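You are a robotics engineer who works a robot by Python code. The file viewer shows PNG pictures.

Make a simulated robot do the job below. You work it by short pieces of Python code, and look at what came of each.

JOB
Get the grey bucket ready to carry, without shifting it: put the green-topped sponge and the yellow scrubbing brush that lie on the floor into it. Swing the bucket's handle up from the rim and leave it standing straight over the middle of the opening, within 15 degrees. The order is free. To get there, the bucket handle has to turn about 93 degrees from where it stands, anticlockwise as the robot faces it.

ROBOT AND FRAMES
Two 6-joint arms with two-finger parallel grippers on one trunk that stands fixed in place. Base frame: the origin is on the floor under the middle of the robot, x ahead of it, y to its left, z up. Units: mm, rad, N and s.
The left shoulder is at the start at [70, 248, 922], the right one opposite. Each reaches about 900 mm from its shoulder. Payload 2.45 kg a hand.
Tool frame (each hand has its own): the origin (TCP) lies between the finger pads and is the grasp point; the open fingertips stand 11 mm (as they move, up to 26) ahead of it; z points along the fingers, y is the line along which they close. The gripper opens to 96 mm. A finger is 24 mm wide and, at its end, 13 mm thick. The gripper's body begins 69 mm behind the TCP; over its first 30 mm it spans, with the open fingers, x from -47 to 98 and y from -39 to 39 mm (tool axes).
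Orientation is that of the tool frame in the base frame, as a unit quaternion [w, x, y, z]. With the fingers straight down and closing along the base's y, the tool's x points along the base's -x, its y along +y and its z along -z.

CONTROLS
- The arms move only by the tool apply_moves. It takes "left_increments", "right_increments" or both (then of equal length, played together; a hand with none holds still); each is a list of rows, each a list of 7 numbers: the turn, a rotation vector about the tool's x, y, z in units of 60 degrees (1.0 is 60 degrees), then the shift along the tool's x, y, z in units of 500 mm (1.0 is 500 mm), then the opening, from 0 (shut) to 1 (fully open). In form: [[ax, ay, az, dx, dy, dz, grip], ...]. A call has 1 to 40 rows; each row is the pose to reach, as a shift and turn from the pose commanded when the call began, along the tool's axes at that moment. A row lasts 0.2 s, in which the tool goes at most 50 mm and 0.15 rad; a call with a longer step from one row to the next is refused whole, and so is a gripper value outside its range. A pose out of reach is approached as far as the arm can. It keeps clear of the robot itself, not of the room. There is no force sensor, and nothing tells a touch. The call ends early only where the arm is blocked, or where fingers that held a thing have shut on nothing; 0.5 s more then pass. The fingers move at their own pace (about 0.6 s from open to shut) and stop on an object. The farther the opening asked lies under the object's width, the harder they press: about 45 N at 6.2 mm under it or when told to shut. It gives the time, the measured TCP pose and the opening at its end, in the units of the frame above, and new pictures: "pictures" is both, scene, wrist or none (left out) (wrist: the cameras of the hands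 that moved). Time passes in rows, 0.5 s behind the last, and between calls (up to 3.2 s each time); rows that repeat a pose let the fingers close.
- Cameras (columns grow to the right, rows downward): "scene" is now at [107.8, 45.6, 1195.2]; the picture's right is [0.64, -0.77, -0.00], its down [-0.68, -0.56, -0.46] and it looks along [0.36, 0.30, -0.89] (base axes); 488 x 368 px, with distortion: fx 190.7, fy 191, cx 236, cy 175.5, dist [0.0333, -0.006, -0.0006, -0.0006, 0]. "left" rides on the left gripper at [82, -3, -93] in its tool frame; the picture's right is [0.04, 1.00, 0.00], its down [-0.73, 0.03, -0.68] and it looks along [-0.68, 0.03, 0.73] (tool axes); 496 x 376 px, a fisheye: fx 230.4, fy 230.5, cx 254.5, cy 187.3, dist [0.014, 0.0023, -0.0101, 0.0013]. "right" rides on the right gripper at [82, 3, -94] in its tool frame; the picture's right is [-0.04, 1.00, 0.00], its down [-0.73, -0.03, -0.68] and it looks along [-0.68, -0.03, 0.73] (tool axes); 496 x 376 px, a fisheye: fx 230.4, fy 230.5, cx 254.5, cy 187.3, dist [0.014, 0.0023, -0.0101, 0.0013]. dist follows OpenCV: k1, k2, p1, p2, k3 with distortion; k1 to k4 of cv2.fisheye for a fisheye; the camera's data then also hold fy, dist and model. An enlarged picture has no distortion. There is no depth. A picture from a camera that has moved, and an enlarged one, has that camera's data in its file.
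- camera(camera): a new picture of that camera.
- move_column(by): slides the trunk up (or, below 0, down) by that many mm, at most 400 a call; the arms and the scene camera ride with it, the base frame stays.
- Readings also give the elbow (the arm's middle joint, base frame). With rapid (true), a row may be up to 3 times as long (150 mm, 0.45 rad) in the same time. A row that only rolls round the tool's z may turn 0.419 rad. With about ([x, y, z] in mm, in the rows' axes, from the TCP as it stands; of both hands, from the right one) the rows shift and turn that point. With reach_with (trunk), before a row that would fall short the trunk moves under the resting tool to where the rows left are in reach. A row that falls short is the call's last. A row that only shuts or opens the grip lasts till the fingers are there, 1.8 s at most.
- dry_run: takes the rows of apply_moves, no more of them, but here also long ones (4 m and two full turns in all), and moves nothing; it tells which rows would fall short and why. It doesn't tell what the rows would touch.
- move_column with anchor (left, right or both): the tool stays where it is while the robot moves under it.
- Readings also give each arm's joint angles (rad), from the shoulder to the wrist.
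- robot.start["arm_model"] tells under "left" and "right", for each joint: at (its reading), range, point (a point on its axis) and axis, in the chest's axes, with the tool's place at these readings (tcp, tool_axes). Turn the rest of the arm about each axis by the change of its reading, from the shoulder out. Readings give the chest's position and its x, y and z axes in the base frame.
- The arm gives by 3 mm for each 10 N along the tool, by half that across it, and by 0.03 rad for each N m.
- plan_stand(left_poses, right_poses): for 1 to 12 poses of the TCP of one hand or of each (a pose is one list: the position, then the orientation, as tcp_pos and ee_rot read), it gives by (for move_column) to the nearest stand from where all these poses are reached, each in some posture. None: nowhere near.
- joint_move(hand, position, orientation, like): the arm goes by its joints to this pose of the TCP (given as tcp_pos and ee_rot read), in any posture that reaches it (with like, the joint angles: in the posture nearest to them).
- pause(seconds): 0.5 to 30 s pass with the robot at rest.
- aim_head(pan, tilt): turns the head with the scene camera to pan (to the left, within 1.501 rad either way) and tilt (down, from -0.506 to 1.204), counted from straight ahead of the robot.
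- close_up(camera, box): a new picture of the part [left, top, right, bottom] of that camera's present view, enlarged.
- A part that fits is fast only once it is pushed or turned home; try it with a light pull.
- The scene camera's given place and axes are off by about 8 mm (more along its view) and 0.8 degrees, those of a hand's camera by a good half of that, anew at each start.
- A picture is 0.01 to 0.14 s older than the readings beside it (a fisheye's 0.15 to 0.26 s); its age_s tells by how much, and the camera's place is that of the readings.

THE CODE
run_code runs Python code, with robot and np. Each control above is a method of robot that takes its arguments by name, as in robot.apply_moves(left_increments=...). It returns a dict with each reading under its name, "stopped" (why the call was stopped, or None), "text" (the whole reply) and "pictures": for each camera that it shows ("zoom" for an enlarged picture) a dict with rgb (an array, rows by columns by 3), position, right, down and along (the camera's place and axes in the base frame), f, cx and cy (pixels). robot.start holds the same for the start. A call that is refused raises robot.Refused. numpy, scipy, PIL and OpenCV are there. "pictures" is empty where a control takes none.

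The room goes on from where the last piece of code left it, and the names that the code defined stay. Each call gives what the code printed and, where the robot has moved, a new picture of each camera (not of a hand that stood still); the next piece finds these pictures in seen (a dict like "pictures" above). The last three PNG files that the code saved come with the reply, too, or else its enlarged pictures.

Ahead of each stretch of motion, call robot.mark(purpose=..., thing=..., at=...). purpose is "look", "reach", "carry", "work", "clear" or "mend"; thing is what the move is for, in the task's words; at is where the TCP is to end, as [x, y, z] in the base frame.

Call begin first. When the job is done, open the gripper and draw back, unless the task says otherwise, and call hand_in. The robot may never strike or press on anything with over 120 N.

Request:
begin()

```text
The code runs in /workdir/runs/start0.
time_s: 0.0
left_tcp_pos: [376.5, 463.0, 613.2]
left_ee_rot: [0.0, 0.0, 1.0, 0.0]
left_gripper_width: 96.2
left_joint angles: [2.55, 1.189, 0.0, 2.154, -1.637, -0.88, 0.726]
left_elbow: [174.6, 597.9, 1020.5]
right_tcp_pos: [679.7, -247.5, 606.4]
right_ee_rot: [-0.001, 0.0, 1.0, 0.0]
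right_gripper_width: 95.7
right_joint angles: [1.904, 0.0, 0.0, 1.124, 0.0, -0.777, 0.0]
right_elbow: [437.2, -249.8, 1014.4]
trunk travel left (down, up): [-407.0, 433.0]
chest position: [3.6, 0.8, 922.2]
chest axes: [[1.0, 0.0, -0.0038], [0.0, 1.0, -0.0014], [0.0038, 0.0014, 1.0]]
head pan, tilt: [0.688, 1.086]
at 0 s; pictures: scene, right, left
```

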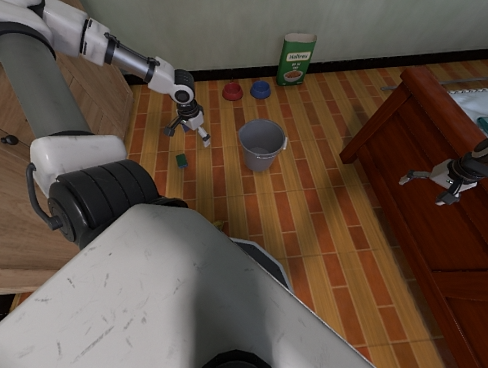

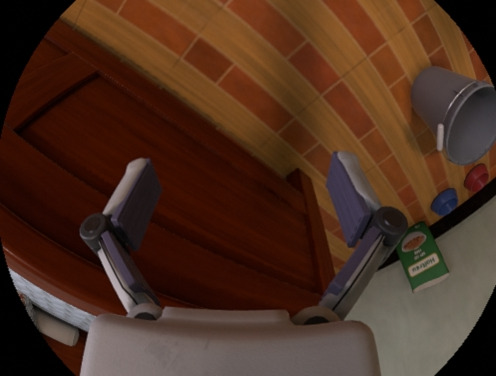

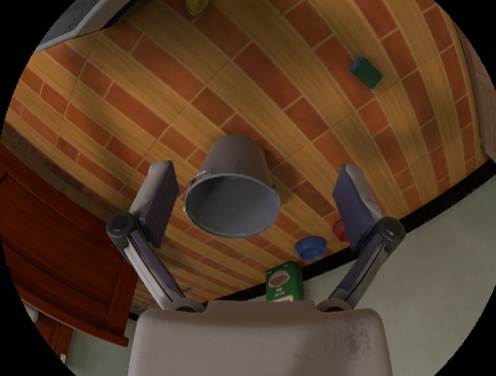

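```python
from PIL import Image
import cv2, json
print(robot.start.keys())
print(robot.start['arm_model'])
for k,p in robot.start['pictures'].items():
    print(k,{a:b for a,b in p.items() if a!='rgb'})
z1=robot.close_up(camera='scene',box=[222,108,304,180])['pictures']['zoom']
z2=robot.close_up(camera='left',box=[170,125,300,245])['pictures']['zoom']
z3=robot.close_up(camera='right',box=[400,55,496,175])['pictures']['zoom']
for z in (z1,z2,z3): print({a:b for a,b in z.items() if a!='rgb'}, z['rgb'].shape)
```

```text
dict_keys(['stopped', 'text', 'time_s', 'left_tcp_pos', 'left_ee_rot', 'left_gripper_width', 'left_joint angles', 'left_elbow', 'right_tcp_pos', 'right_ee_rot', 'right_gripper_width', 'right_joint angles', 'right_elbow', 'trunk travel left (down, up)', 'chest position', 'chest axes', 'head pan, tilt', 'pictures', 'arm_model'])
{'left': {'at': [2.5501, 1.18892, 0.0, 2.15443, -1.63747, -0.88, 0.72658], 'range': [[-1.15192, 2.96706], [-0.40143, 2.56563], [0.0, 0.0], [0.03491, 2.51327], [-2.86234, 2.86234], [-2.00713, 2.00713], [-3.00197, 3.00197]], 'point': [[66.5, 174.6, 0.8], [66.5, 246.9, 0.9], [89.8, 351.5, 36.0], [169.9, 595.5, 100.8], [247.3, 568.6, 36.2], [370.2, 460.6, -98.0], [370.5, 460.7, -153.0]], 'axis': [[0.0, -1.0, -0.0014], [-0.8323, -0.0008, 0.5544], [0.0, 0.0, 0.0], [-0.5144, 0.3738, -0.7718], [-0.5806, 0.5105, 0.6343], [-0.664, -0.7477, -0.006], [-0.0067, -0.0021, 1.0]], 'slides': [False, False, False, False, False, False, False], 'tcp': [371.6, 461.0, -304.6], 'tool_axes': [[-1.0, -0.0004, -0.0067], [-0.0004, 1.0, 0.0021], [0.0067, 0.0021, -1.0]]}, 'right': {'at': [1.90363, 0.0007, 0.0, 1.12347, 0.0, -0.77737, -0.00052], 'range': [[-1.15192, 2.96706], [-0.40143, 2.56563], [0.0, 0.0], [0.03491, 2.51327], [-2.86234, 2.86234], [-2.00713, 2.00713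], [-3.00197, 3.00197]], 'point': [[66.5, -177.3, 0.2], [66.5, -249.6, 0.1], [172.9, -249.7, 37.4], [431.4, -250.0, 95.0], [523.7, -250.0, 46.4], [673.1, -249.8, -103.4], [673.5, -249.7, -158.4]], 'axis': [[0.0, -1.0, -0.0014], [0.3304, 0.0014, -0.9439], [0.0, 0.0, 0.0], [0.0007, 1.0, 0.0017], [0.7061, 0.0007, -0.7081], [-0.0007, -1.0, -0.0017], [0.0066, 0.0017, -1.0]], 'slides': [False, False, False, False, False, False, False], 'tcp': [674.5, -249.5, -310.0], 'tool_axes': [[-1.0, 0.0002, -0.0066], [0.0002, 1.0, 0.0017], [0.0066, 0.0017, -1.0]]}}
scene {'position': array([ 107.8,   45.6, 1195.2]), 'right': array([ 0.6352, -0.7724, -0.0013]), 'down': array([-0.6847, -0.5623, -0.4637]), 'along': array([ 0.3575,  0.2954, -0.886 ]), 'f': 190.7, 'cx': 236.0, 'cy': 175.5, 'fy': 191.0, 'dist': array([ 0.0333, -0.006 , -0.0006, -0.0006,  0.    ]), 'model': 'radial', 'age_s': 0.088}
right {'position': array([ 596.5, -243.9,  700.4]), 'right': array([ 0.039 ,  0.9993, -0.0013]), 'down': array([ 0.7345, -0.0278,  0.6781]), 'along': array([ 0.6775, -0.0274, -0.735 ]), 'f': 230.4, 'cx': 254.5, 'cy': 187.3, 'fy': 230.5, 'dist': array([ 0.014 ,  0.0023, -0.0101,  0.0013]), 'model': 'fisheye', 'age_s': 0.157}
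left {'position': array([293.8, 459.9, 707.2]), 'right': array([-0.0416,  0.9991, -0.0016]), 'down': array([0.7341, 0.0317, 0.6783]), 'along': array([ 0.6778,  0.0271, -0.7348]), 'f': 230.4, 'cx': 254.5, 'cy': 187.3, 'fy': 230.5, 'dist': array([ 0.014 ,  0.0023, -0.0101,  0.0013]), 'model': 'fisheye', 'age_s': 0.199}
{'position': array([ 107.8,   45.6, 1195.2]), 'right': array([ 0.6352, -0.7724, -0.0013]), 'down': array([-0.6847, -0.5623, -0.4637]), 'along': array([ 0.3575,  0.2954, -0.886 ]), 'f': 992.9, 'cx': 103.8, 'cy': 349.0, 'age_s': 0.088} (372, 488, 3)
{'position': array([293.8, 459.9, 707.2]), 'right': array([-0.0416,  0.9991, -0.0016]), 'down': array([0.7341, 0.0317, 0.6783]), 'along': array([ 0.6778,  0.0271, -0.7348]), 'f': 829.2, 'cx': 325.8, 'cy': 257.1, 'age_s': 0.199} (496, 496, 3)
{'position': array([ 596.5, -243.9,  700.4]), 'right': array([ 0.039 ,  0.9993, -0.0013]), 'down': array([ 0.7345, -0.0278,  0.6781]), 'along': array([ 0.6775, -0.0274, -0.735 ]), 'f': 238.1, 'cx': -14.8, 'cy': 510.4, 'age_s': 0.157} (496, 496, 3)
at 0 s; pictures: 002_zoom.png, 003_zoom.png, 004_zoom.png
```

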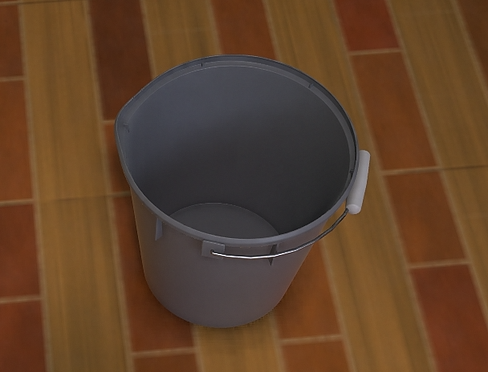

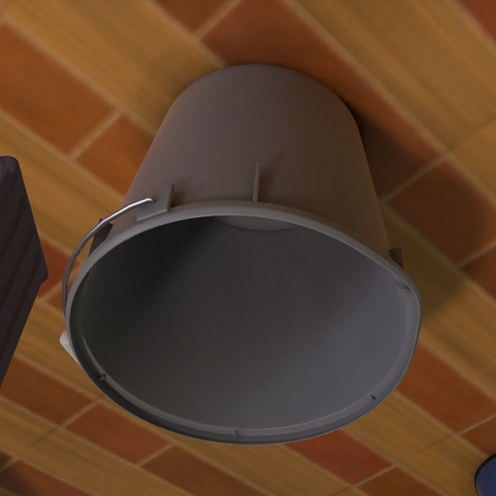

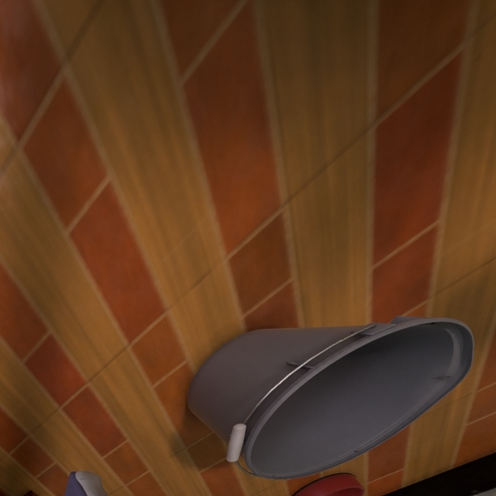

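```python
from scipy.spatial.transform import Rotation as Rot
from scipy.optimize import least_squares
np.set_printoptions(precision=3,suppress=True)
def ray(p,u,v):
    K=np.array([[p['f'],0,p['cx']],[0,p.get('fy',p['f']),p['cy']],[0,0,1.]])
    pt=np.array([[[u,v]]],float)
    m=p.get('model')
    if m=='fisheye': x,y=cv2.fisheye.undistortPoints(pt,K,np.array(p['dist'],float))[0,0]
    elif m=='radial': x,y=cv2.undistortPoints(pt,K,np.array(p['dist'],float))[0,0]
    else: x,y=(u-p['cx'])/p['f'],(v-p['cy'])/p['f']
    d=x*np.array(p['right'])+y*np.array(p['down'])+np.array(p['along'])
    return np.array(p['position'],float),d/np.linalg.norm(d)
def onz(p,u,v,z=0):
    o,d=ray(p,u,v); return o+d*(z-o[2])/d[2]
def tri(*obs):
    A=np.zeros((3,3));b=np.zeros(3);rs=[]
    for p,u,v in obs:
        o,d=ray(p,u,v);M=np.eye(3)-np.outer(d,d);A+=M;b+=M@o;rs.append((o,M))
    x=np.linalg.solve(A,b)
    return x,[round(float(np.linalg.norm(M@(x-o))),1) for o,M in rs]
def proj(p,X):
    X=np.atleast_2d(X)-np.array(p['position'])
    c=np.stack([X@p['right'],X@p['down'],X@p['along']],1)
    K=np.array([[p['f'],0,p['cx']],[0,p.get('fy',p['f']),p['cy']],[0,0,1.]])
    m=p.get('model')
    if m=='fisheye':
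        return cv2.fisheye.projectPoints(c.reshape(-1,1,3),np.zeros(3),np.zeros(3),K,np.array(p['dist'],float))[0][:,0]
    return cv2.projectPoints(c,np.zeros(3),np.zeros(3),K,np.array(p['dist'],float) if m=='radial' else None)[0][:,0]
S0=robot.start['pictures']
def zoom(cam,box): return robot.close_up(camera=cam,box=box)['pictures']['zoom']
z4=zoom('left',[165,0,225,45]);z5=zoom('left',[340,45,395,100]);z6=zoom('scene',[152,138,242,248])
print('pivot near',tri((z1,212,252),(z2,153,200),(z3,375,326)))
print('grip near end',tri((z1,353,209),(z3,239,427)))
print('grip far end',tri((z1,364,153),(z3,233,459)))
print('sponge',tri((S0['scene'],182,160),(S0['left'],367,73)))
print('brush',onz(S0['left'],197,5,30),onz(S0['scene'],218,226,30))
for uv in [(231,238),(255,243),(283,265),(292,289)]: print(onz(S0['scene'],*uv,0),onz(S0['scene'],*uv,200))
```

```text
pivot near (array([664.225, 348.518, 245.074]), [2.5, 5.7, 5.9])
grip near end (array([818.454, 255.016, 239.157]), [3.1, 3.1])
grip far end (array([891.967, 288.591, 242.559]), [4.6, 4.6])
sponge (array([421.349, 798.036,  53.975]), [0.9, 0.9])
brush [263.75  303.971  30.   ] [243.109 299.57   30.   ]
[243.243 197.792   0.   ] [220.579 172.325 200.   ]
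[312.219  69.135   0.   ] [278.013  65.196 200.   ]
[ 318.741 -122.642   -0.   ] [283.443 -94.489 200.   ]
[ 251.981 -221.728    0.   ] [ 227.854 -176.995  200.   ]
at 0 s; pictures: 005_zoom.png, 006_zoom.png, 007_zoom.png
```

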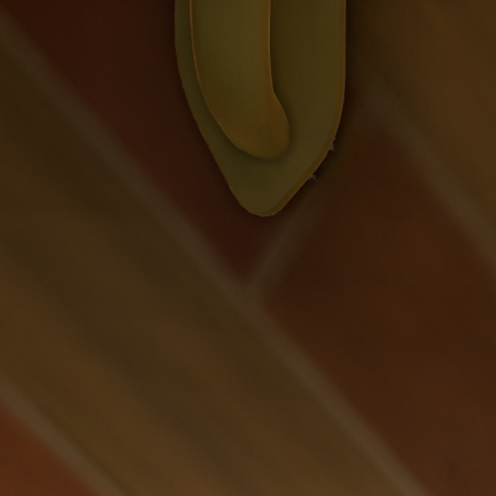

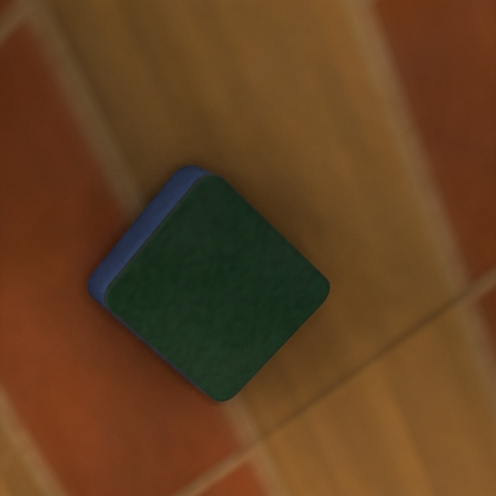

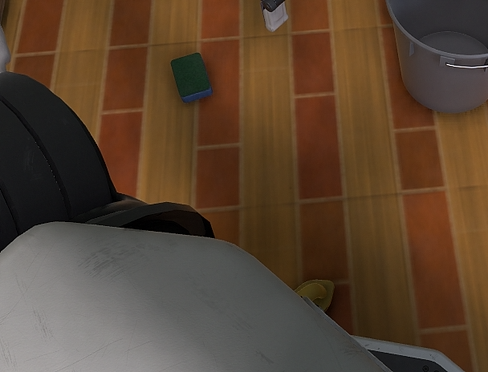

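```python
print('bed leg',tri((S0['scene'],343,161),(S0['right'],295,172)))
print('bed top corner',tri((S0['scene'],403,74),(S0['left'],127,345)))
for uv in [(343,161),(357,160),(400,245),(450,350)]: print('bed floor',onz(S0['scene'],*uv,0),onz(S0['scene'],*uv,100))
for uv in [(403,74),(420,95),(450,133),(487,178)]: print('bed top',onz(S0['scene'],*uv,500),onz(S0['scene'],*uv,600))
for uv in [(60,20),(180,102),(285,178)]: print('bed r',onz(S0['right'],*uv,0),onz(S0['right'],*uv,100))
for uv in [(133,88),(130,130),(127,150),(20,292)]: print('left furn',onz(S0['scene'],*uv,0))
for uv in [(460,40),(475,100),(485,160)]: print('left furn L',onz(S0['left'],*uv,0))
for uv in [(38,50),(75,38),(105,27),(130,2)]: print('base L',onz(S0['left'],*uv,0),onz(S0['left'],*uv,200),onz(S0['left'],*uv,300))
for z in (30,40): print('sponge', [onz(z5,*uv,z) for uv in [(212,168),(335,287),(222,407),(100,296)]])
for z in (30,40): print('sponge', [onz(z6,*uv,z) for uv in [(170,60),(200,52),(212,89),(181,97)]])
for z in (30,60): print('brush',[onz(z4,*uv,z) for uv in [(264,216),(175,0),(346,0),(190,0),(270,0),(265,158)]])
rim1=[(117,122),(140,90),(180,66),(230,56),(280,63),(320,85),(348,118),(358,155),(350,190),(325,220),(280,237),(235,241),(190,230),(150,205),(125,170)]
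rim2=[(66,315),(80,270),(120,235),(170,213),(230,203),(290,209),(340,232),(400,380),(370,408),(300,438),(240,444),(160,428),(100,388),(75,350)]
def res(q):
    return [np.linalg.norm(onz(p,*uv,q[2])[:2]-q[:2])-q[3] for p,l in ((z1,rim1[1:]),(z2,rim2)) for uv in l]
r=least_squares(res,[760,430,260,130]);print(r.x,np.array(r.fun))
```

```text
bed leg (array([1231.13 ,  -91.754,  -69.878]), [6.4, 6.4])
bed top corner (array([1221.04 ,  -11.771,  629.742]), [11.2, 11.2])
bed floor [1176.982  -83.39     0.   ] [1087.526  -72.598  100.   ]
bed floor [1248.22  -157.275    0.   ] [1152.803 -140.301  100.   ]
bed floor [ 843.9   -584.997    0.   ] [ 782.312 -532.236  100.   ]
bed floor [ 515.034 -908.33     0.   ] [ 480.961 -828.517  100.   ]
bed top [1453.937  -32.912  500.   ] [1260.304  -21.619  600.   ]
bed top [1338.622 -153.767  500.   ] [1161.577 -125.09   600.   ]
bed top [1164.032 -329.504  500.   ] [1012.1   -275.548  600.   ]
bed top [1006.294 -493.878  500.   ] [ 877.052 -416.277  600.   ]
bed r [ 448.896 -896.913    0.   ] [ 469.97  -803.679  100.   ]
bed r [ 853.176 -499.059    0.   ] [ 816.529 -462.629  100.   ]
bed r [1196.047 -145.797    0.   ] [1110.446 -159.804  100.   ]
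left furn [ 688.373 1740.682    0.   ]
left furn [ 369.228 1356.984    0.   ]
left furn [ 236.709 1214.322    0.   ]
left furn [-654.641  878.663    0.   ]
left furn L [ 194.892 1193.718    0.   ]
left furn L [ 400.518 1402.79     0.   ]
left furn L [ 687.101 1745.695    0.   ]
base L [ 275.433 -361.717    0.   ] [ 280.627 -129.359  200.   ] [283.225 -13.18  300.   ]
base L [ 287.854 -147.337    0.   ] [289.535  24.393 200.   ] [290.376 110.258 300.   ]
base L [282.03  -11.677   0.   ] [285.359 121.687 200.   ] [287.023 188.37  300.   ]
base L [219.755  88.494   0.   ] [240.695 193.53  200.   ] [251.165 246.047 300.   ]
sponge [array([377.116, 791.044,  30.   ]), array([422.697, 873.175,  30.   ]), array([479.673, 841.977,  30.   ]), array([431.453, 758.59 ,  30.   ])]
sponge [array([375.885, 786.154,  40.   ]), array([420.794, 867.072,  40.   ]), array([476.929, 836.335,  40.   ]), array([429.42, 754.18,  40.  ])]
sponge [array([423.591, 877.475,  30.   ]), array([478.684, 842.831,  30.   ]), array([430.206, 755.355,  30.   ]), array([375.798, 791.117,  30.   ])]
sponge [array([420.881, 870.336,  40.   ]), array([475.501, 835.989,  40.   ]), array([427.439, 749.263,  40.   ]), array([373.498, 784.719,  40.   ])]
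brush [array([293.621, 296.761,  30.   ]), array([235.348, 273.988,  30.   ]), array([232.68 , 338.309,  30.   ]), array([235.114, 279.631,  30.   ]), array([233.866, 309.725,  30.   ]), array([276.569, 300.218,  30.   ])]
brush [array([293.629, 303.988,  60.   ]), array([237.938, 282.224,  60.   ]), array([235.388, 343.696,  60.   ]), array([237.714, 287.617,  60.   ]), array([236.521, 316.377,  60.   ]), array([277.333, 307.292,  60.   ])]
[804.516 411.147 256.523 141.546] [ 1.125 -3.39  -3.38  -1.69  -2.034 -1.204  0.419  2.096  3.685 -0.41
  0.233 -0.434 -0.091  0.836 -2.105 -1.922 -2.88  -1.173  1.951  3.456
 -0.273  0.755 -0.334  1.718  4.425  4.428 -0.6   -3.205]
at 0 s; pictures: none, as the robot has not moved
```

```python
AM=robot.start['arm_model']['left']
def fk(q,chest):
    pts=np.array(AM['point'],float);ax=np.array(AM['axis'],float);tcp=np.array(AM['tcp'],float);R=np.array(AM['tool_axes'],float).T
    for i in range(7):
        if np.linalg.norm(ax[i])<.5: continue
        r=Rot.from_rotvec(ax[i]/np.linalg.norm(ax[i])*(q[i]-AM['at'][i]));o=pts[i].copy()
        if i<6:
            pts[i+1:]=r.apply(pts[i+1:]-o)+o;ax[i+1:]=r.apply(ax[i+1:])
        tcp=r.apply(tcp-o)+o;R=r.as_matrix()@R
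    return pts+chest,tcp+chest,R
IDX=[0,1,3,4,5,6]
def ik(P,R,chest,q0):
    lo=np.array(AM['range'])[IDX,0];hi=np.array(AM['range'])[IDX,1]
    def f(x):
        q=np.zeros(7);q[IDX]=x
        _,t,r=fk(q,chest);return np.r_[t-P,200*Rot.from_matrix(r@R.T).as_rotvec()]
    s=least_squares(f,np.clip(np.array(q0)[IDX],lo+1e-4,hi-1e-4),bounds=(lo,hi));q=np.zeros(7);q[IDX]=s.x
    return q,np.linalg.norm(s.fun)
R0=np.diag([-1.,1,-1])
def ori(yaw,tilt=0,roll=0):
    # fingers down, leaned forward by tilt towards heading yaw, then rolled about tool z
    return (Rot.from_euler('z',yaw,degrees=True)*Rot.from_euler('y',-tilt,degrees=True)).as_matrix()@R0@Rot.from_euler('z',roll,degrees=True).as_matrix()
def quat(R):
    x,y,z,w=Rot.from_matrix(R).as_quat();return [w,x,y,z]
def Rq(q): return Rot.from_quat([q[1],q[2],q[3],q[0]]).as_matrix()
q0=robot.start['left_joint angles']
tests={'brush':([220,305,55],ori(0)),'overbrush':([230,320,220],ori(0)),'sponge':([427,815,22],ori(60.5)),'spongeT':([427,815,22],ori(60.5,15)),'over':([790,410,340],ori(13,30)),'in':([800,411,140],ori(13,30)),'in2':([800,411,120],ori(13,35)),
 'h0':([835,263,241],ori(40,90,90)),'h0b':([835,263,241],ori(40,90,-90)),'h1':([780,402,395],ori(24.5,75))}
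for dz in (-400,-300):
  ch=np.array([3.6,.8,922.2+dz])
  for k,(P,R) in tests.items():
    q,e=ik(np.array(P,float),R,ch,q0);pts,_,_=fk(q,ch);print(dz,k,q,round(e,1),'elbow',pts[3].round(),'wrist',pts[5].round(),'toolx',R[:,0])
print(robot.plan_stand(left_poses=[list(map(float,P))+quat(R) for P,R in tests.values()])['text'])
z7=zoom('scene',[110,30,230,160])
```

```text
-400 brush [ 1.617  0.195  0.     2.372 -2.862 -0.678  2.735] 39.7 elbow [440. 321. 511.] wrist [254. 282. 262.] toolx [-1.  0.  0.]
-400 overbrush [ 2.279  0.818  0.     2.513 -1.871 -0.563  1.353] 56.1 elbow [285. 522. 668.] wrist [300. 352. 406.] toolx [-1.  0.  0.]
-400 sponge [ 0.987  0.882  0.     0.181  0.516 -0.953 -0.01 ] 31.0 elbow [253. 538. 367.] wrist [404. 779. 237.] toolx [-0.492 -0.87   0.   ]
-400 spongeT [ 1.147  0.892  0.     0.469 -2.644  0.607  3.002] 5.4 elbow [273. 540. 399.] wrist [394. 767. 221.] toolx [-0.476 -0.841 -0.259]
-400 over [ 2.019  0.246  0.     0.991 -0.195 -0.502  0.123] 0.0 elbow [412. 339. 655.] wrist [689. 387. 519.] toolx [-0.844 -0.195 -0.5  ]
-400 in [ 1.523  0.216  0.     0.582  0.009 -0.422  0.007] 0.0 elbow [435. 328. 476.] wrist [699. 388. 319.] toolx [-0.844 -0.195 -0.5  ]
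-400 in2 [ 1.502  0.214  0.     0.647  0.019 -0.25   0.002] 0.0 elbow [435. 327. 469.] wrist [684. 384. 289.] toolx [-0.798 -0.184 -0.574]
-400 h0 [ 1.378 -0.18   0.     0.535 -2.093 -1.087  0.841] 0.0 elbow [427. 181. 423.] wrist [677. 130. 241.] toolx [-0.643  0.766 -0.   ]
-400 h0b [ 1.377 -0.18   0.     0.534  1.048  1.087  0.841] 0.0 elbow [427. 181. 423.] wrist [677. 130. 241.] toolx [ 0.643 -0.766 -0.   ]
-400 h1 [ 2.12   0.172  0.     1.539 -2.723 -0.791  2.823] 0.0 elbow [401. 312. 691.] wrist [598. 319. 448.] toolx [-0.236 -0.107 -0.966]
-300 brush [ 1.317  0.238  0.     2.114 -0.084  0.788 -0.171] 0.0 elbow [416. 336. 503.] wrist [220. 305. 262.] toolx [-1.  0.  0.]
-300 overbrush [ 1.84   0.602  0.     2.513 -2.862 -0.681  2.347] 14.4 elbow [377. 460. 677.] wrist [248. 328. 425.] toolx [-1.  0.  0.]
-300 sponge [ 0.811  0.799  0.     0.181  0.686 -0.724 -0.041] 67.9 elbow [240. 517. 421.] wrist [380. 741. 254.] toolx [-0.492 -0.87   0.   ]
-300 spongeT [ 0.798  0.781  0.     0.229 -2.356  0.513  3.002] 39.2 elbow [241. 512. 416.] wrist [371. 731. 234.] toolx [-0.476 -0.841 -0.259]
-300 over [ 1.828  0.239  0.     0.925 -0.135 -0.379  0.092] 0.0 elbow [431. 336. 688.] wrist [689. 387. 519.] toolx [-0.844 -0.195 -0.5  ]
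-300 in [ 1.188  0.197  0.     0.181  0.09  -0.449 -0.005] 20.0 elbow [401. 321. 458.] wrist [676. 383. 322.] toolx [-0.844 -0.195 -0.5  ]
-300 in2 [ 1.142  0.192  0.     0.181  0.105 -0.323 -0.01 ] 20.7 elbow [393. 320. 443.] wrist [662. 379. 293.] toolx [-0.798 -0.184 -0.574]
-300 h0 [ 1.095 -0.151  0.     0.181 -2.125 -0.952  0.78 ] 28.0 elbow [387. 192. 427.] wrist [650. 145. 264.] toolx [-0.643  0.766 -0.   ]
-300 h0b [ 2.967  2.566  0.     1.924 -0.035  0.305 -0.916] 345.4 elbow [ 47. 453. 308.] wrist [357. 410. 321.] toolx [ 0.643 -0.766 -0.   ]
-300 h1 [ 1.893  0.159  0.     1.43  -2.776 -0.883  2.927] 0.0 elbow [432. 307. 713.] wrist [598. 319. 448.] toolx [-0.236 -0.107 -0.966]
by: None
at 0 s; pictures: scene, 009_zoom.png
```

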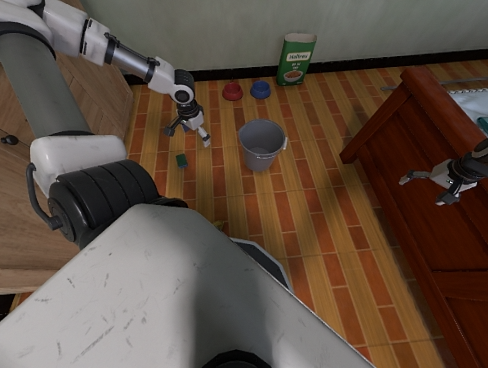

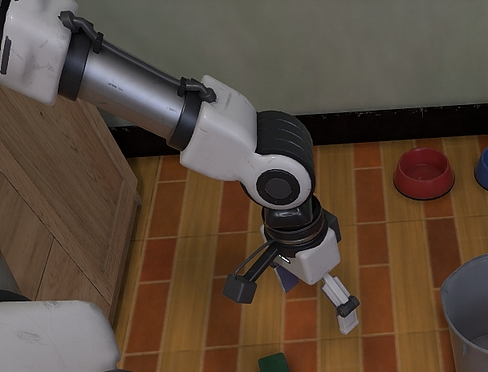

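```python
robot.mark(purpose='reach',thing='green-topped sponge',at=[427,815,22])
st=robot.move_column(by=-400)
print(st['text'])
```

```text
time_s: 5.3
left_tcp_pos: [375.5, 462.1, 214.4]
left_ee_rot: [0.0, 0.0, 1.0, -0.001]
left_gripper_width: 96.2
left_joint angles: [2.546, 1.185, 0.0, 2.152, -1.634, -0.876, 0.723]
left_elbow: [176.5, 596.7, 624.8]
right_tcp_pos: [678.8, -249.1, 207.8]
right_ee_rot: [-0.001, 0.0, 1.0, 0.0]
right_gripper_width: 95.7
right_joint angles: [1.899, 0.0, 0.0, 1.115, -0.002, -0.784, 0.0]
right_elbow: [434.4, -246.1, 615.5]
trunk travel left (down, up): [-7.0, 833.0]
chest position: [2.0, 0.8, 522.8]
chest axes: [[1.0, 0.0, -0.0038], [0.0, 1.0, -0.0014], [0.0038, 0.0014, 1.0]]
head pan, tilt: [0.688, 1.086]
at 5 s; pictures: scene, right, left
```

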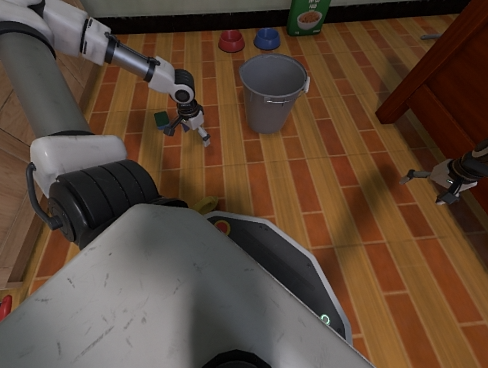

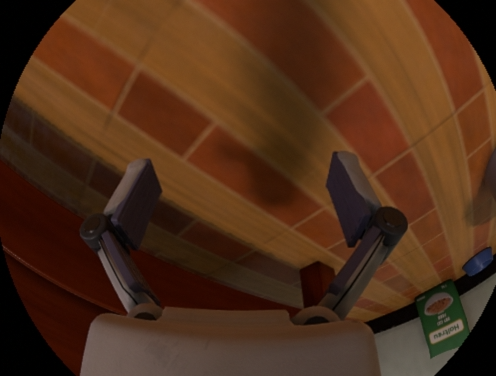

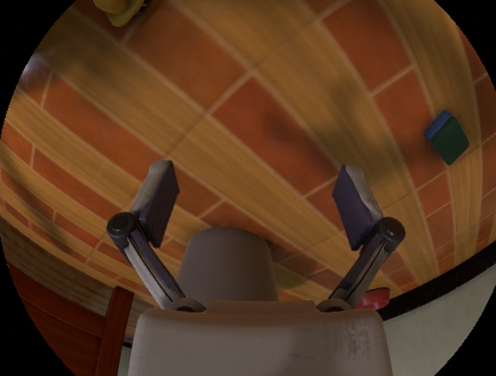

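```python
S1=dict(seen)
def save(p,name,s=2,g=1.0):
    a=(255*(p['rgb']/255.)**g).astype(np.uint8)
    Image.fromarray(a).resize((int(a.shape[1]*s),int(a.shape[0]*s)),Image.BICUBIC).save(name)
y1=zoom('scene',[222,48,332,136]);y2=zoom('scene',[165,180,245,240]);y3=zoom('left',[415,105,480,170]);y4=zoom('left',[85,0,155,50]);y5=zoom('scene',[125,90,205,150])
save(y1,'a.png',2,.7);save(y2,'b.png',2,.6);save(y3,'c.png',1.5,.6)
```

```text
at 5 s; pictures: a.png, b.png, c.png
```

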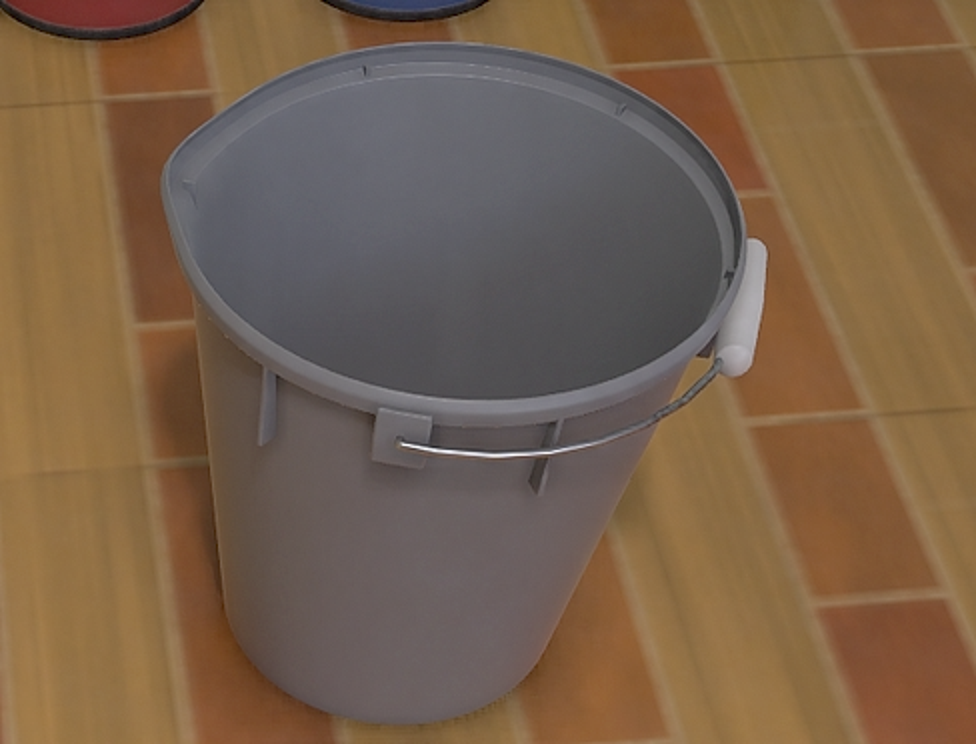

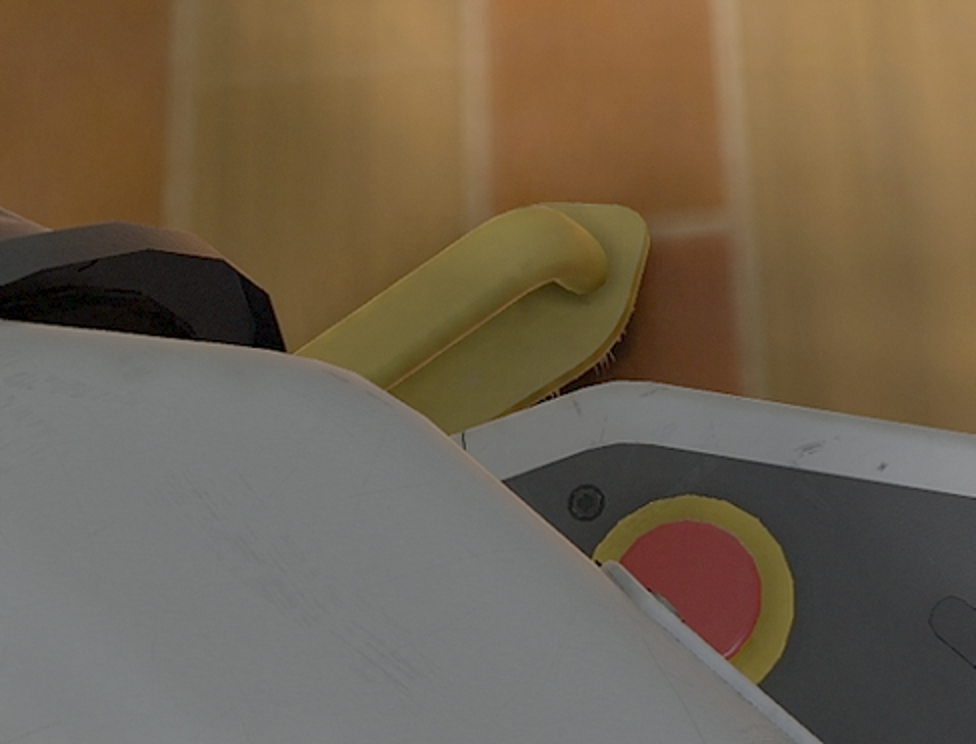

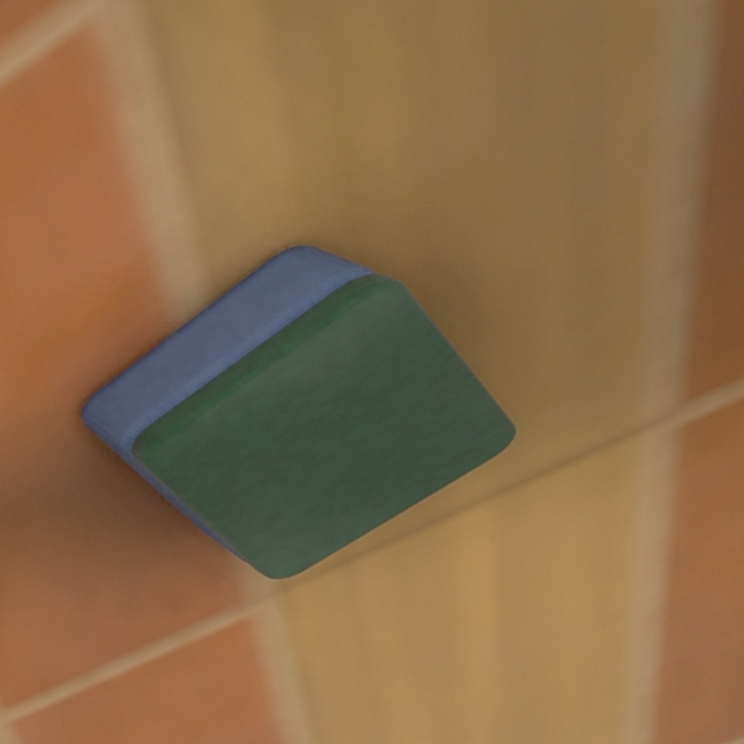

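```python
for a,b in zip([(212,168),(335,287),(222,407),(100,296)],[(400,277),(523,438),(275,588),(138,462)]):
    print('sponge',tri((z5,*a),(y3,b[0]/1.5,b[1]/1.5)))
print('sponge bottom',onz(y3,297/1.5,240/1.5),onz(y3,76/1.5,408/1.5))
print('pivot',tri((z1,212,252),(y1,200,221)),tri((z1,212,252),(y1,200,221),(z2,153,200)),tri((z2,153,200),(z3,375,326)))
print('grip near',tri((z1,353,209),(y1,366,180)),tri((z1,353,209),(y1,366,180),(z3,239,427)))
print('brush tip',tri((z4,264,216),(y2,320,105)))
for z in (70,80,90):print('brush handle',[onz(y2,u/2,v/2,z) for u,v in [(295,353),(388,388),(470,235),(530,290)]])
for z in (200,250):print('base',[onz(y2,u/2,v/2,z) for u,v in [(450,435),(620,381),(975,435)]])
save(y4,'a.png',1.5,.5);save(y5,'b.png',1.5,.7)
```

```text
sponge (array([375.774, 786.661,  39.079]), [0.2, 0.2])
sponge (array([421.557, 870.718,  34.2  ]), [0.4, 0.4])
sponge (array([478.112, 839.613,  34.476]), [0.4, 0.4])
sponge (array([429.644, 753.494,  41.078]), [0.5, 0.5])
sponge bottom [378.413 794.536   0.   ] [432.595 764.05    0.   ]
pivot (array([656.278, 341.333, 260.906]), [0.0, 0.0]) (array([670.007, 349.433, 243.919]), [3.9, 2.6, 2.0]) (array([663.446, 350.229, 244.834]), [5.6, 5.6])
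grip near (array([810.982, 253.272, 254.051]), [0.4, 0.4]) (array([817.753, 254.376, 243.663]), [1.1, 4.5, 5.6])
brush tip (array([290.682, 296.956,  25.471]), [3.2, 3.2])
brush handle [array([170.165, 336.377,  70.   ]), array([180.925, 305.037,  70.   ]), array([235.057, 320.892,  70.   ]), array([233.726, 292.529,  70.   ])]
brush handle [array([169.287, 332.364,  80.   ]), array([179.899, 301.456,  80.   ]), array([233.285, 317.093,  80.   ]), array([231.973, 289.12 ,  80.   ])]
brush handle [array([168.409, 328.351,  90.   ]), array([178.872, 297.875,  90.   ]), array([231.513, 313.293,  90.   ]), array([230.219, 285.711,  90.   ])]
base [array([168.87 , 237.134, 200.   ]), array([207.63 , 212.721, 200.   ]), array([255.475, 131.743, 200.   ])]
base [array([163.63 , 221.018, 250.   ]), array([199.139, 198.652, 250.   ]), array([242.971, 124.467, 250.   ])]
at 5 s; pictures: a.png, b.png
```

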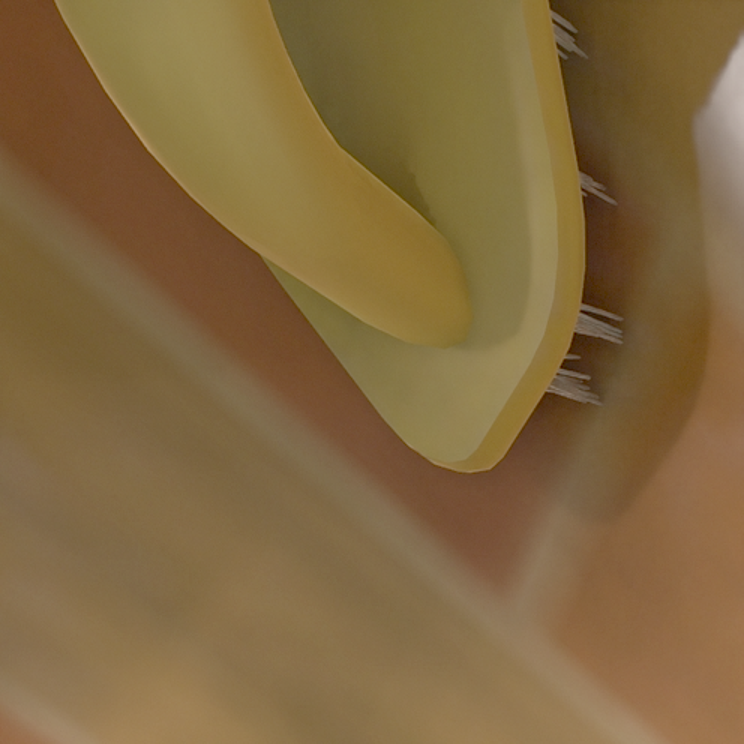

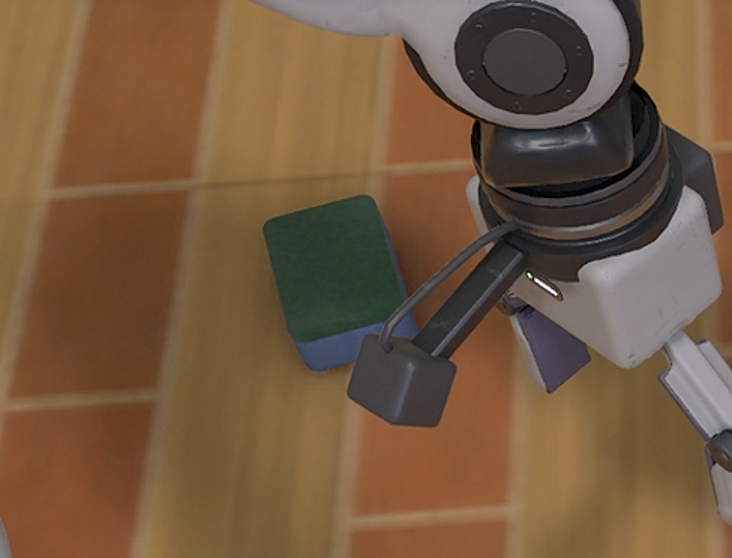

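```python
from scipy.interpolate import PchipInterpolator, CubicSpline
from scipy.spatial.transform import RotationSpline, Slerp
def cur(): return np.array(st['left_tcp_pos'],float),Rq(st['left_ee_rot'])
def chest(): return np.array(st['chest position'],float)
G=1.0
def retime(Ps,Rs,gs,v=38,w=.12):
    rs=Rot.from_matrix(Rs)
    d=np.maximum(np.linalg.norm(np.diff(Ps,axis=0),axis=1)/v,(rs[1:]*rs[:-1].inv()).magnitude()/w)+1e-9
    s=np.r_[0,np.cumsum(d)];L=s[-1]
    n=max(2,int(np.ceil(L+2)))
    k=np.arange(n);sp=np.minimum(1,np.minimum(k+1,n-k)/3.);t=np.cumsum(sp)/sp.sum()*L;t=np.minimum(t,L)
    sl=Slerp(s,rs)
    return [(np.array([np.interp(x,s,Ps[:,i]) for i in range(3)]),sl(x).as_matrix(),float(np.interp(x,s,gs))) for x in t]
def path(wps,v=38,w=.12,start=None):
    P,R=start if start else cur()
    W=[(P,R,G)]+[(np.array(a,float),b,c) for a,b,c in wps]
    Ps=np.array([x[0] for x in W]);rs=Rot.from_matrix([x[1] for x in W]);gs=[x[2] for x in W]
    d=np.maximum(np.linalg.norm(np.diff(Ps,axis=0),axis=1)/v,(rs[1:]*rs[:-1].inv()).magnitude()/w)+1e-6
    s=np.r_[0,np.cumsum(d)];t=np.linspace(0,s[-1],300)
    return retime(PchipInterpolator(s,Ps)(t),Slerp(s,rs)(t).as_matrix(),np.interp(t,s,gs),v,w)
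def rows(tr,base=None):
    P,R=base if base else cur()
    return [[*map(float,Rot.from_matrix(R.T@r).as_rotvec()/(np.pi/3)),*map(float,R.T@(p-P)/500),float(np.clip(g,0,1))] for p,r,g in tr]
def check(tr,q=None,pr=True):
    q=st['left_joint angles'] if q is None else q
    for p,r,g in tr:
        q,e=ik(p,r,chest(),q)
        if pr: print(p.round(),q,round(e,1),round(g,2))
    return q
def go(tr,base=None,**k):
    global st,G,CMD
    st=robot.apply_moves(left_increments=rows(tr,base),**k);G=tr[-1][2];CMD=(tr[-1][0],tr[-1][1])
    print('stopped',st['stopped'],'t',st['time_s'],'tcp',st['left_tcp_pos'],'aim',tr[-1][0],'width',st['left_gripper_width'],'q',st['left_joint angles'],'chest',st['chest position'],'roterr',Rot.from_matrix(cur()[1]@tr[-1][1].T).as_rotvec())
def grip(g,n=1):
    global st,G
    st=robot.apply_moves(left_increments=[[0,0,0,0,0,0,g]]*n);G=g
    print('stopped',st['stopped'],st['left_tcp_pos'],'width',st['left_gripper_width'])
Rs=ori(61,22);h=np.array([np.cos(np.radians(61)),np.sin(np.radians(61)),0])
Psp=np.array([427,815,29.])-12*h
tr=path([(Psp-75*Rs[:,2],Rs,1.)])
q=check(tr);check([(Psp,Rs,1)],q)
print(robot.dry_run(left_increments=rows(tr+[(Psp,Rs,1)]))['text'])
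```

```text
[377. 473. 211.] [ 2.535  1.208  0.     2.121 -1.644 -0.875  0.729] 0.0 1.0
[379. 494. 203.] [ 2.573  1.307  0.     2.082 -1.699 -0.942  0.746] 0.0 1.0
[382. 526. 191.] [ 2.67   1.489  0.     2.018 -1.794 -1.083  0.747] 0.0 1.0
[385. 557. 180.] [ 2.703  1.571  0.     1.939 -1.851 -1.123  0.766] 3.1 1.0
[388. 589. 168.] [ 2.667  1.571  0.     1.856 -1.87  -1.062  0.813] 4.6 1.0
[392. 621. 156.] [ 2.63   1.571  0.     1.774 -1.883 -0.991  0.863] 3.5 1.0
[395. 653. 145.] [ 2.636  1.612  0.     1.692 -1.917 -0.958  0.898] 0.0 1.0
[398. 685. 133.] [ 2.785  1.769  0.     1.591 -2.024 -1.067  0.865] 0.0 1.0
[401. 716. 122.] [ 2.885  1.863  0.     1.48  -2.103 -1.1    0.855] 0.0 1.0
[404. 748. 110.] [ 2.967  1.933  0.     1.363 -2.172 -1.096  0.855] 1.6 1.0
[406. 769. 102.] [ 2.967  1.943  0.     1.309 -2.192 -1.036  0.892] 8.7 1.0
[408. 780.  99.] [ 2.967  1.948  0.     1.283 -2.202 -1.005  0.912] 12.6 1.0
[421. 805.  29.] [ 2.967  2.066  0.     1.162 -2.281 -0.804  0.837] 47.9 1
left hand would fall short: row 4, 5, 6, 7, 8, 9, 10 (row 4: the arm can't take that pose from this posture; short by 36.0 mm and 0.122 rad; another posture of the arm reaches the last pose; with reach_with the robot looks for a place from which the rows are in reach)
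at 5 s; pictures: scene
```

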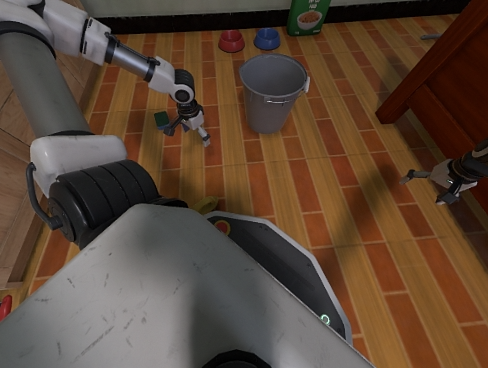

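```python
def jpath(wps,v=38,w=.12,q=None,start=None,pr=True):
    # wps: (P,R,grip,qguess or None); interpolate in joint space
    P,R=start if start else cur()
    q,_=ik(P,R,chest(),st['left_joint angles'] if q is None else q)
    Q=[q];gs=[G];Ps=[P];rs=[R]
    for p,r,g,qg in wps:
        q,e=ik(np.array(p,float),r,chest(),q if qg is None else qg)
        if pr: print('wp',np.array(p),q,round(e,2))
        Q.append(q);gs.append(g);Ps.append(p);rs.append(r)
    rs=Rot.from_matrix(rs);Ps=np.array(Ps,float)
    d=np.maximum(np.linalg.norm(np.diff(Ps,axis=0),axis=1)/v,(rs[1:]*rs[:-1].inv()).magnitude()/w)+1e-6
    s=np.r_[0,np.cumsum(d)];t=np.linspace(0,s[-1],200)
    F=[fk(x,chest()) for x in PchipInterpolator(s,np.array(Q))(t)]
    return retime(np.array([f[1] for f in F]),np.array([f[2] for f in F]),np.interp(t,s,gs),v,w)
Rs=ori(61,23)
tr=jpath([(Psp-75*Rs[:,2],Rs,1.,[1.5,.9,0,1.1,-.6,-.4,.6])])
tr2=path([(Psp,Rs,1)],start=tr[-1][:2],v=25)
q=check(tr+tr2)
print(robot.dry_run(left_increments=rows(tr+tr2))['text'])
```

```text
wp [406.975 778.874  98.038] [ 1.868  1.132  0.     1.233 -1.328 -0.237  1.168] 0.0
[379. 469. 209.] [ 2.5    1.158  0.     2.112 -1.608 -0.824  0.732] 0.0 1.0
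[385. 483. 197.] [ 2.46   1.156  0.     2.056 -1.59  -0.787  0.76 ] 0.0 1.0
[393. 507. 180.] [ 2.398  1.154  0.     1.97  -1.563 -0.73   0.802] 0.0 1.0
[399. 534. 163.] [ 2.336  1.151  0.     1.884 -1.535 -0.672  0.845] 0.0 1.0
[404. 563. 147.] [ 2.272  1.149  0.     1.795 -1.507 -0.612  0.889] 0.0 1.0
[408. 595. 133.] [ 2.207  1.146  0.     1.704 -1.478 -0.552  0.934] 0.0 1.0
[410. 630. 120.] [ 2.14   1.143  0.     1.61  -1.448 -0.489  0.981] 0.0 1.0
[411. 666. 109.] [ 2.072  1.141  0.     1.516 -1.418 -0.426  1.027] 0.0 1.0
[410. 703. 102.] [ 2.004  1.138  0.     1.422 -1.388 -0.364  1.074] 0.0 1.0
[409. 741.  98.] [ 1.937  1.135  0.     1.328 -1.358 -0.301  1.121] 0.0 1.0
[408. 766.  98.] [ 1.891  1.133  0.     1.265 -1.338 -0.258  1.152] 0.0 1.0
[407. 779.  98.] [ 1.868  1.132  0.     1.233 -1.328 -0.237  1.168] 0.0 1.0
[408. 781.  92.] [ 1.825  1.111  0.     1.206 -1.224 -0.212  1.095] 0.0 1.0
[411. 785.  81.] [ 1.742  1.072  0.     1.15  -0.952 -0.173  0.884] 0.0 1.0
[414. 792.  64.] [ 1.622  1.019  0.     1.058 -0.407 -0.153  0.428] 0.0 1.0
[418. 798.  46.] [ 1.502  0.971  0.     0.955  0.074 -0.181  0.036] 0.0 1.0
[420. 802.  35.] [ 1.42   0.941  0.     0.877  0.281 -0.217 -0.109] 0.0 1.0
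[421. 805.  29.] [ 1.378  0.926  0.     0.834  0.357 -0.239 -0.153] 0.0 1.0
every row is in reach
at 5 s; pictures: scene
```

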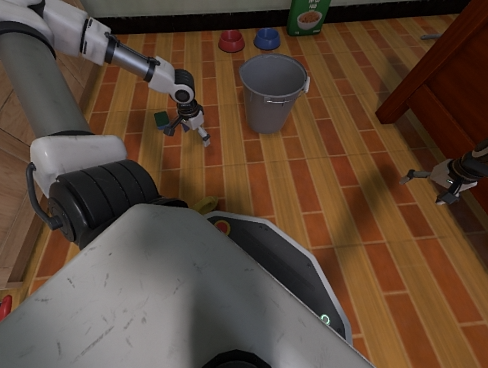

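```python
Rs=ori(61,14);Psp=np.array([427,815,29.])-8*h
tr=jpath([(Psp-65*Rs[:,2],Rs,1.,[1.5,.9,0,1.1,-.6,-.4,.6])])
tr2=path([(Psp,Rs,1)],start=tr[-1][:2],v=25)
q=check(tr+tr2)
t=robot.dry_run(left_increments=rows(tr+tr2))['text'];print(t)
if 'every row' in t: go(tr)
```

```text
wp [415.498 794.25   92.069] [ 1.674  1.038  0.     0.945 -0.224 -0.446  0.208] 0.0
[375. 468. 208.] [ 2.498  1.156  0.     2.108 -1.58  -0.832  0.705] 0.0 1.0
[375. 481. 197.] [ 2.452  1.149  0.     2.043 -1.504 -0.81   0.677] 0.0 1.0
[375. 502. 179.] [ 2.38   1.139  0.     1.942 -1.386 -0.777  0.634] 0.0 1.0
[377. 525. 162.] [ 2.305  1.128  0.     1.837 -1.263 -0.742  0.589] 0.0 1.0
[379. 551. 145.] [ 2.228  1.117  0.     1.727 -1.135 -0.705  0.542] 0.0 1.0
[383. 581. 129.] [ 2.147  1.106  0.     1.613 -1.002 -0.668  0.493] 0.0 1.0
[387. 614. 115.] [ 2.064  1.094  0.     1.496 -0.866 -0.629  0.444] 0.0 1.0
[392. 649. 104.] [ 1.983  1.082  0.     1.382 -0.733 -0.591  0.395] 0.0 1.0
[397. 685.  96.] [ 1.905  1.071  0.     1.271 -0.604 -0.554  0.348] 0.0 1.0
[403. 721.  91.] [ 1.828  1.06   0.     1.162 -0.477 -0.518  0.301] 0.0 1.0
[409. 758.  90.] [ 1.751  1.049  0.     1.054 -0.351 -0.482  0.255] 0.0 1.0
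[413. 782.  91.] [ 1.7    1.042  0.     0.982 -0.266 -0.458  0.224] 0.0 1.0
[415. 794.  92.] [ 1.674  1.038  0.     0.945 -0.224 -0.446  0.208] 0.0 1.0
[416. 796.  85.] [ 1.627  1.022  0.     0.912 -0.138 -0.451  0.155] 0.0 1.0
[418. 799.  71.] [ 1.533  0.989  0.     0.838  0.022 -0.471  0.061] 0.0 1.0
[421. 803.  50.] [ 1.383  0.942  0.     0.706  0.228 -0.524 -0.035] 0.0 1.0
[422. 806.  36.] [ 1.27   0.911  0.     0.592  0.345 -0.577 -0.065] 0.0 1.0
[423. 808.  29.] [ 1.204  0.895  0.     0.52   0.399 -0.611 -0.068] 0.0 1.0
every row is in reach
stopped None t 8.9 tcp [415.3, 794.4, 92.2] aim [415.498 794.25   92.069] width 96.2 q [1.709, 1.052, 0.0, 0.963, -0.276, -0.443, 0.234] chest [2.1, 1.1, 522.9] roterr [-0.002  0.001 -0.004]
at 9 s; pictures: scene, left
```

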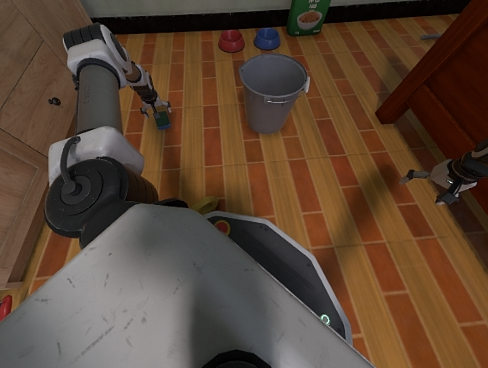

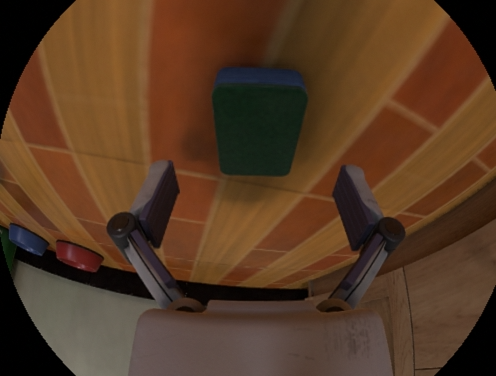

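```python
L=seen['left'];c=[]
for a,b in zip([(308,88),(290,176),(220,175),(211,85)],[(400,277),(523,438),(275,588),(138,462)]):
    x=tri((L,*a),(y3,b[0]/1.5,b[1]/1.5));print(x);c.append(x[0])
c=np.mean(c,0);print(c)
if np.linalg.norm(c[:2]-[427,815])<8:
    Psp=np.array([c[0],c[1],29.])-8*h
    tr=path([(Psp,Rs,.92)],v=25)
    tr+=[(Psp,Rs,.92),(Psp,Rs,55/96)]
    go(tr)
```

```text
(array([374.82 , 786.704,  39.512]), [0.7, 0.7])
(array([430.626, 908.302,  10.197]), [2.2, 2.2])
(array([485.9  , 855.373,  24.651]), [1.4, 1.4])
(array([432.351, 761.265,  33.252]), [1.6, 1.6])
[430.924 827.911  26.903]
at 9 s; pictures: none, as the robot has not moved
```

```python
c=[]
for a,b in zip([(308,88),(290,176),(220,175),(211,85)],[(212,168),(335,287),(222,407),(100,296)]):
    x=tri((L,*a),(z5,*b));print(x,onz(L,*a,35));c.append(onz(L,*a,35))
c=np.mean(c,0);print(c)
if np.linalg.norm(c[:2]-[427,815])<8:
    Psp=np.array([c[0],c[1],30.])-8*h
    tr=path([(Psp,Rs,.92)],v=25)
    tr+=[(Psp,Rs,55/96)]
    go(tr)
```

```text
(array([374.353, 782.028,  47.756]), [0.6, 0.6]) [374.394 790.108  35.   ]
(array([418.161, 865.899,  42.834]), [2.2, 2.2]) [419.115 876.817  35.   ]
(array([475.625, 838.212,  39.973]), [2.2, 2.2]) [478.813 845.745  35.   ]
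(array([431.542, 760.322,  30.503]), [1.8, 1.8]) [429.807 760.319  35.   ]
[425.532 818.247  35.   ]
stopped None t 10.9 tcp [422.4, 812.3, 32.3] aim [421.654 811.25   30.   ] width 56.3 q [1.257, 0.916, 0.0, 0.571, 0.374, -0.583, -0.082] chest [2.0, 0.9, 522.9] roterr [ 0.001 -0.006  0.003]
at 11 s; pictures: scene, left
```

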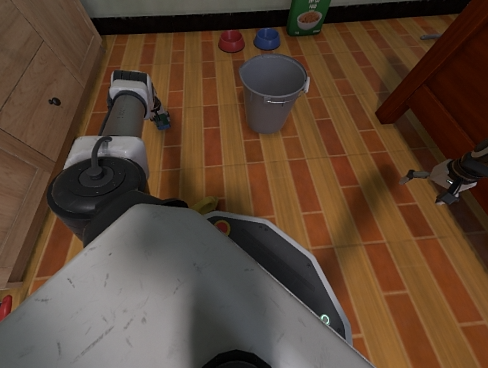

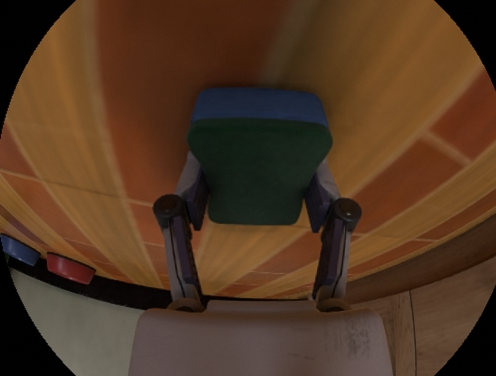

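```python
P0=np.array(robot.start['left_tcp_pos']);pts0,_,_=fk(q0,np.array(robot.start['chest position']))
print(z7['f'],[(proj(z7,p)[0],z7['f']/((p-z7['position'])@z7['along'])) for p in (pts0[3],pts0[4],pts0[5],pts0[6],P0,S0['left']['position'])])
rim3=[(200,125),(280,78),(360,50),(440,42),(540,55),(620,85),(690,135),(735,195),(747,245),(735,295),(690,350),(600,393),(480,410),(380,397),(290,365),(220,312)]
def res(q):
    return [np.linalg.norm(onz(p,u*s,v*s,q[2])[:2]-q[:2])-q[3] for p,l,s in ((z1,rim1[1:],1),(z2,rim2,1),(y1,rim3,.5)) for u,v in l]
r=least_squares(res,[760,430,260,130]);print(r.x,np.array(r.fun))
B=np.array([onz(y1,u/2,v/2,0) for u,v in [(225,620),(250,675),(310,710),(385,725),(460,712),(520,680),(545,645)]])
print(B,least_squares(lambda q:np.linalg.norm(B[:,:2]-q[:2],axis=1)-q[2],[800,410,100]).x)
save(z7,'a.png',2,.6)
zr=zoom('scene',[390,130,488,220]);save(zr,'b.png',2,.6)
```

```text
557.2 [(array([-196.743,  -35.26 ]), np.float64(1.6447990073717382)), (array([13.847, 37.771]), np.float64(1.3402583956082004)), (array([279.218, 168.036]), np.float64(1.0191671684535515)), (array([292.08 , 212.061]), np.float64(0.9355549274316001)), (array([319.456, 303.89 ]), np.float64(0.7580826446406925)), (array([253.421, 296.488]), np.float64(0.8969054219671198))]
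[796.733 409.698 267.84  140.504] [-2.454 -6.984 -6.374 -3.622 -2.714 -0.63   1.957  4.214  5.998  1.717
  1.754  0.191 -0.645 -0.946 -6.226 -3.868 -2.832  0.288  4.391  6.431
  2.915 -0.739 -3.657 -4.529 -3.302 -3.887 -7.825 -8.869  4.898  0.511
  4.424  6.859  7.2    6.159  4.312  4.649  4.788  3.691  2.396 -0.511
 -1.505 -2.662 -2.153 -2.811]
[[720.902 479.051   0.   ]
 [694.859 438.781   0.   ]
 [696.155 392.868   0.   ]
 [715.964 350.07    0.   ]
 [753.782 320.137   0.   ]
 [798.894 305.576   0.   ]
 [833.112 309.175   0.   ]] [802.129 413.02  107.165]
at 11 s; pictures: a.png, b.png
```

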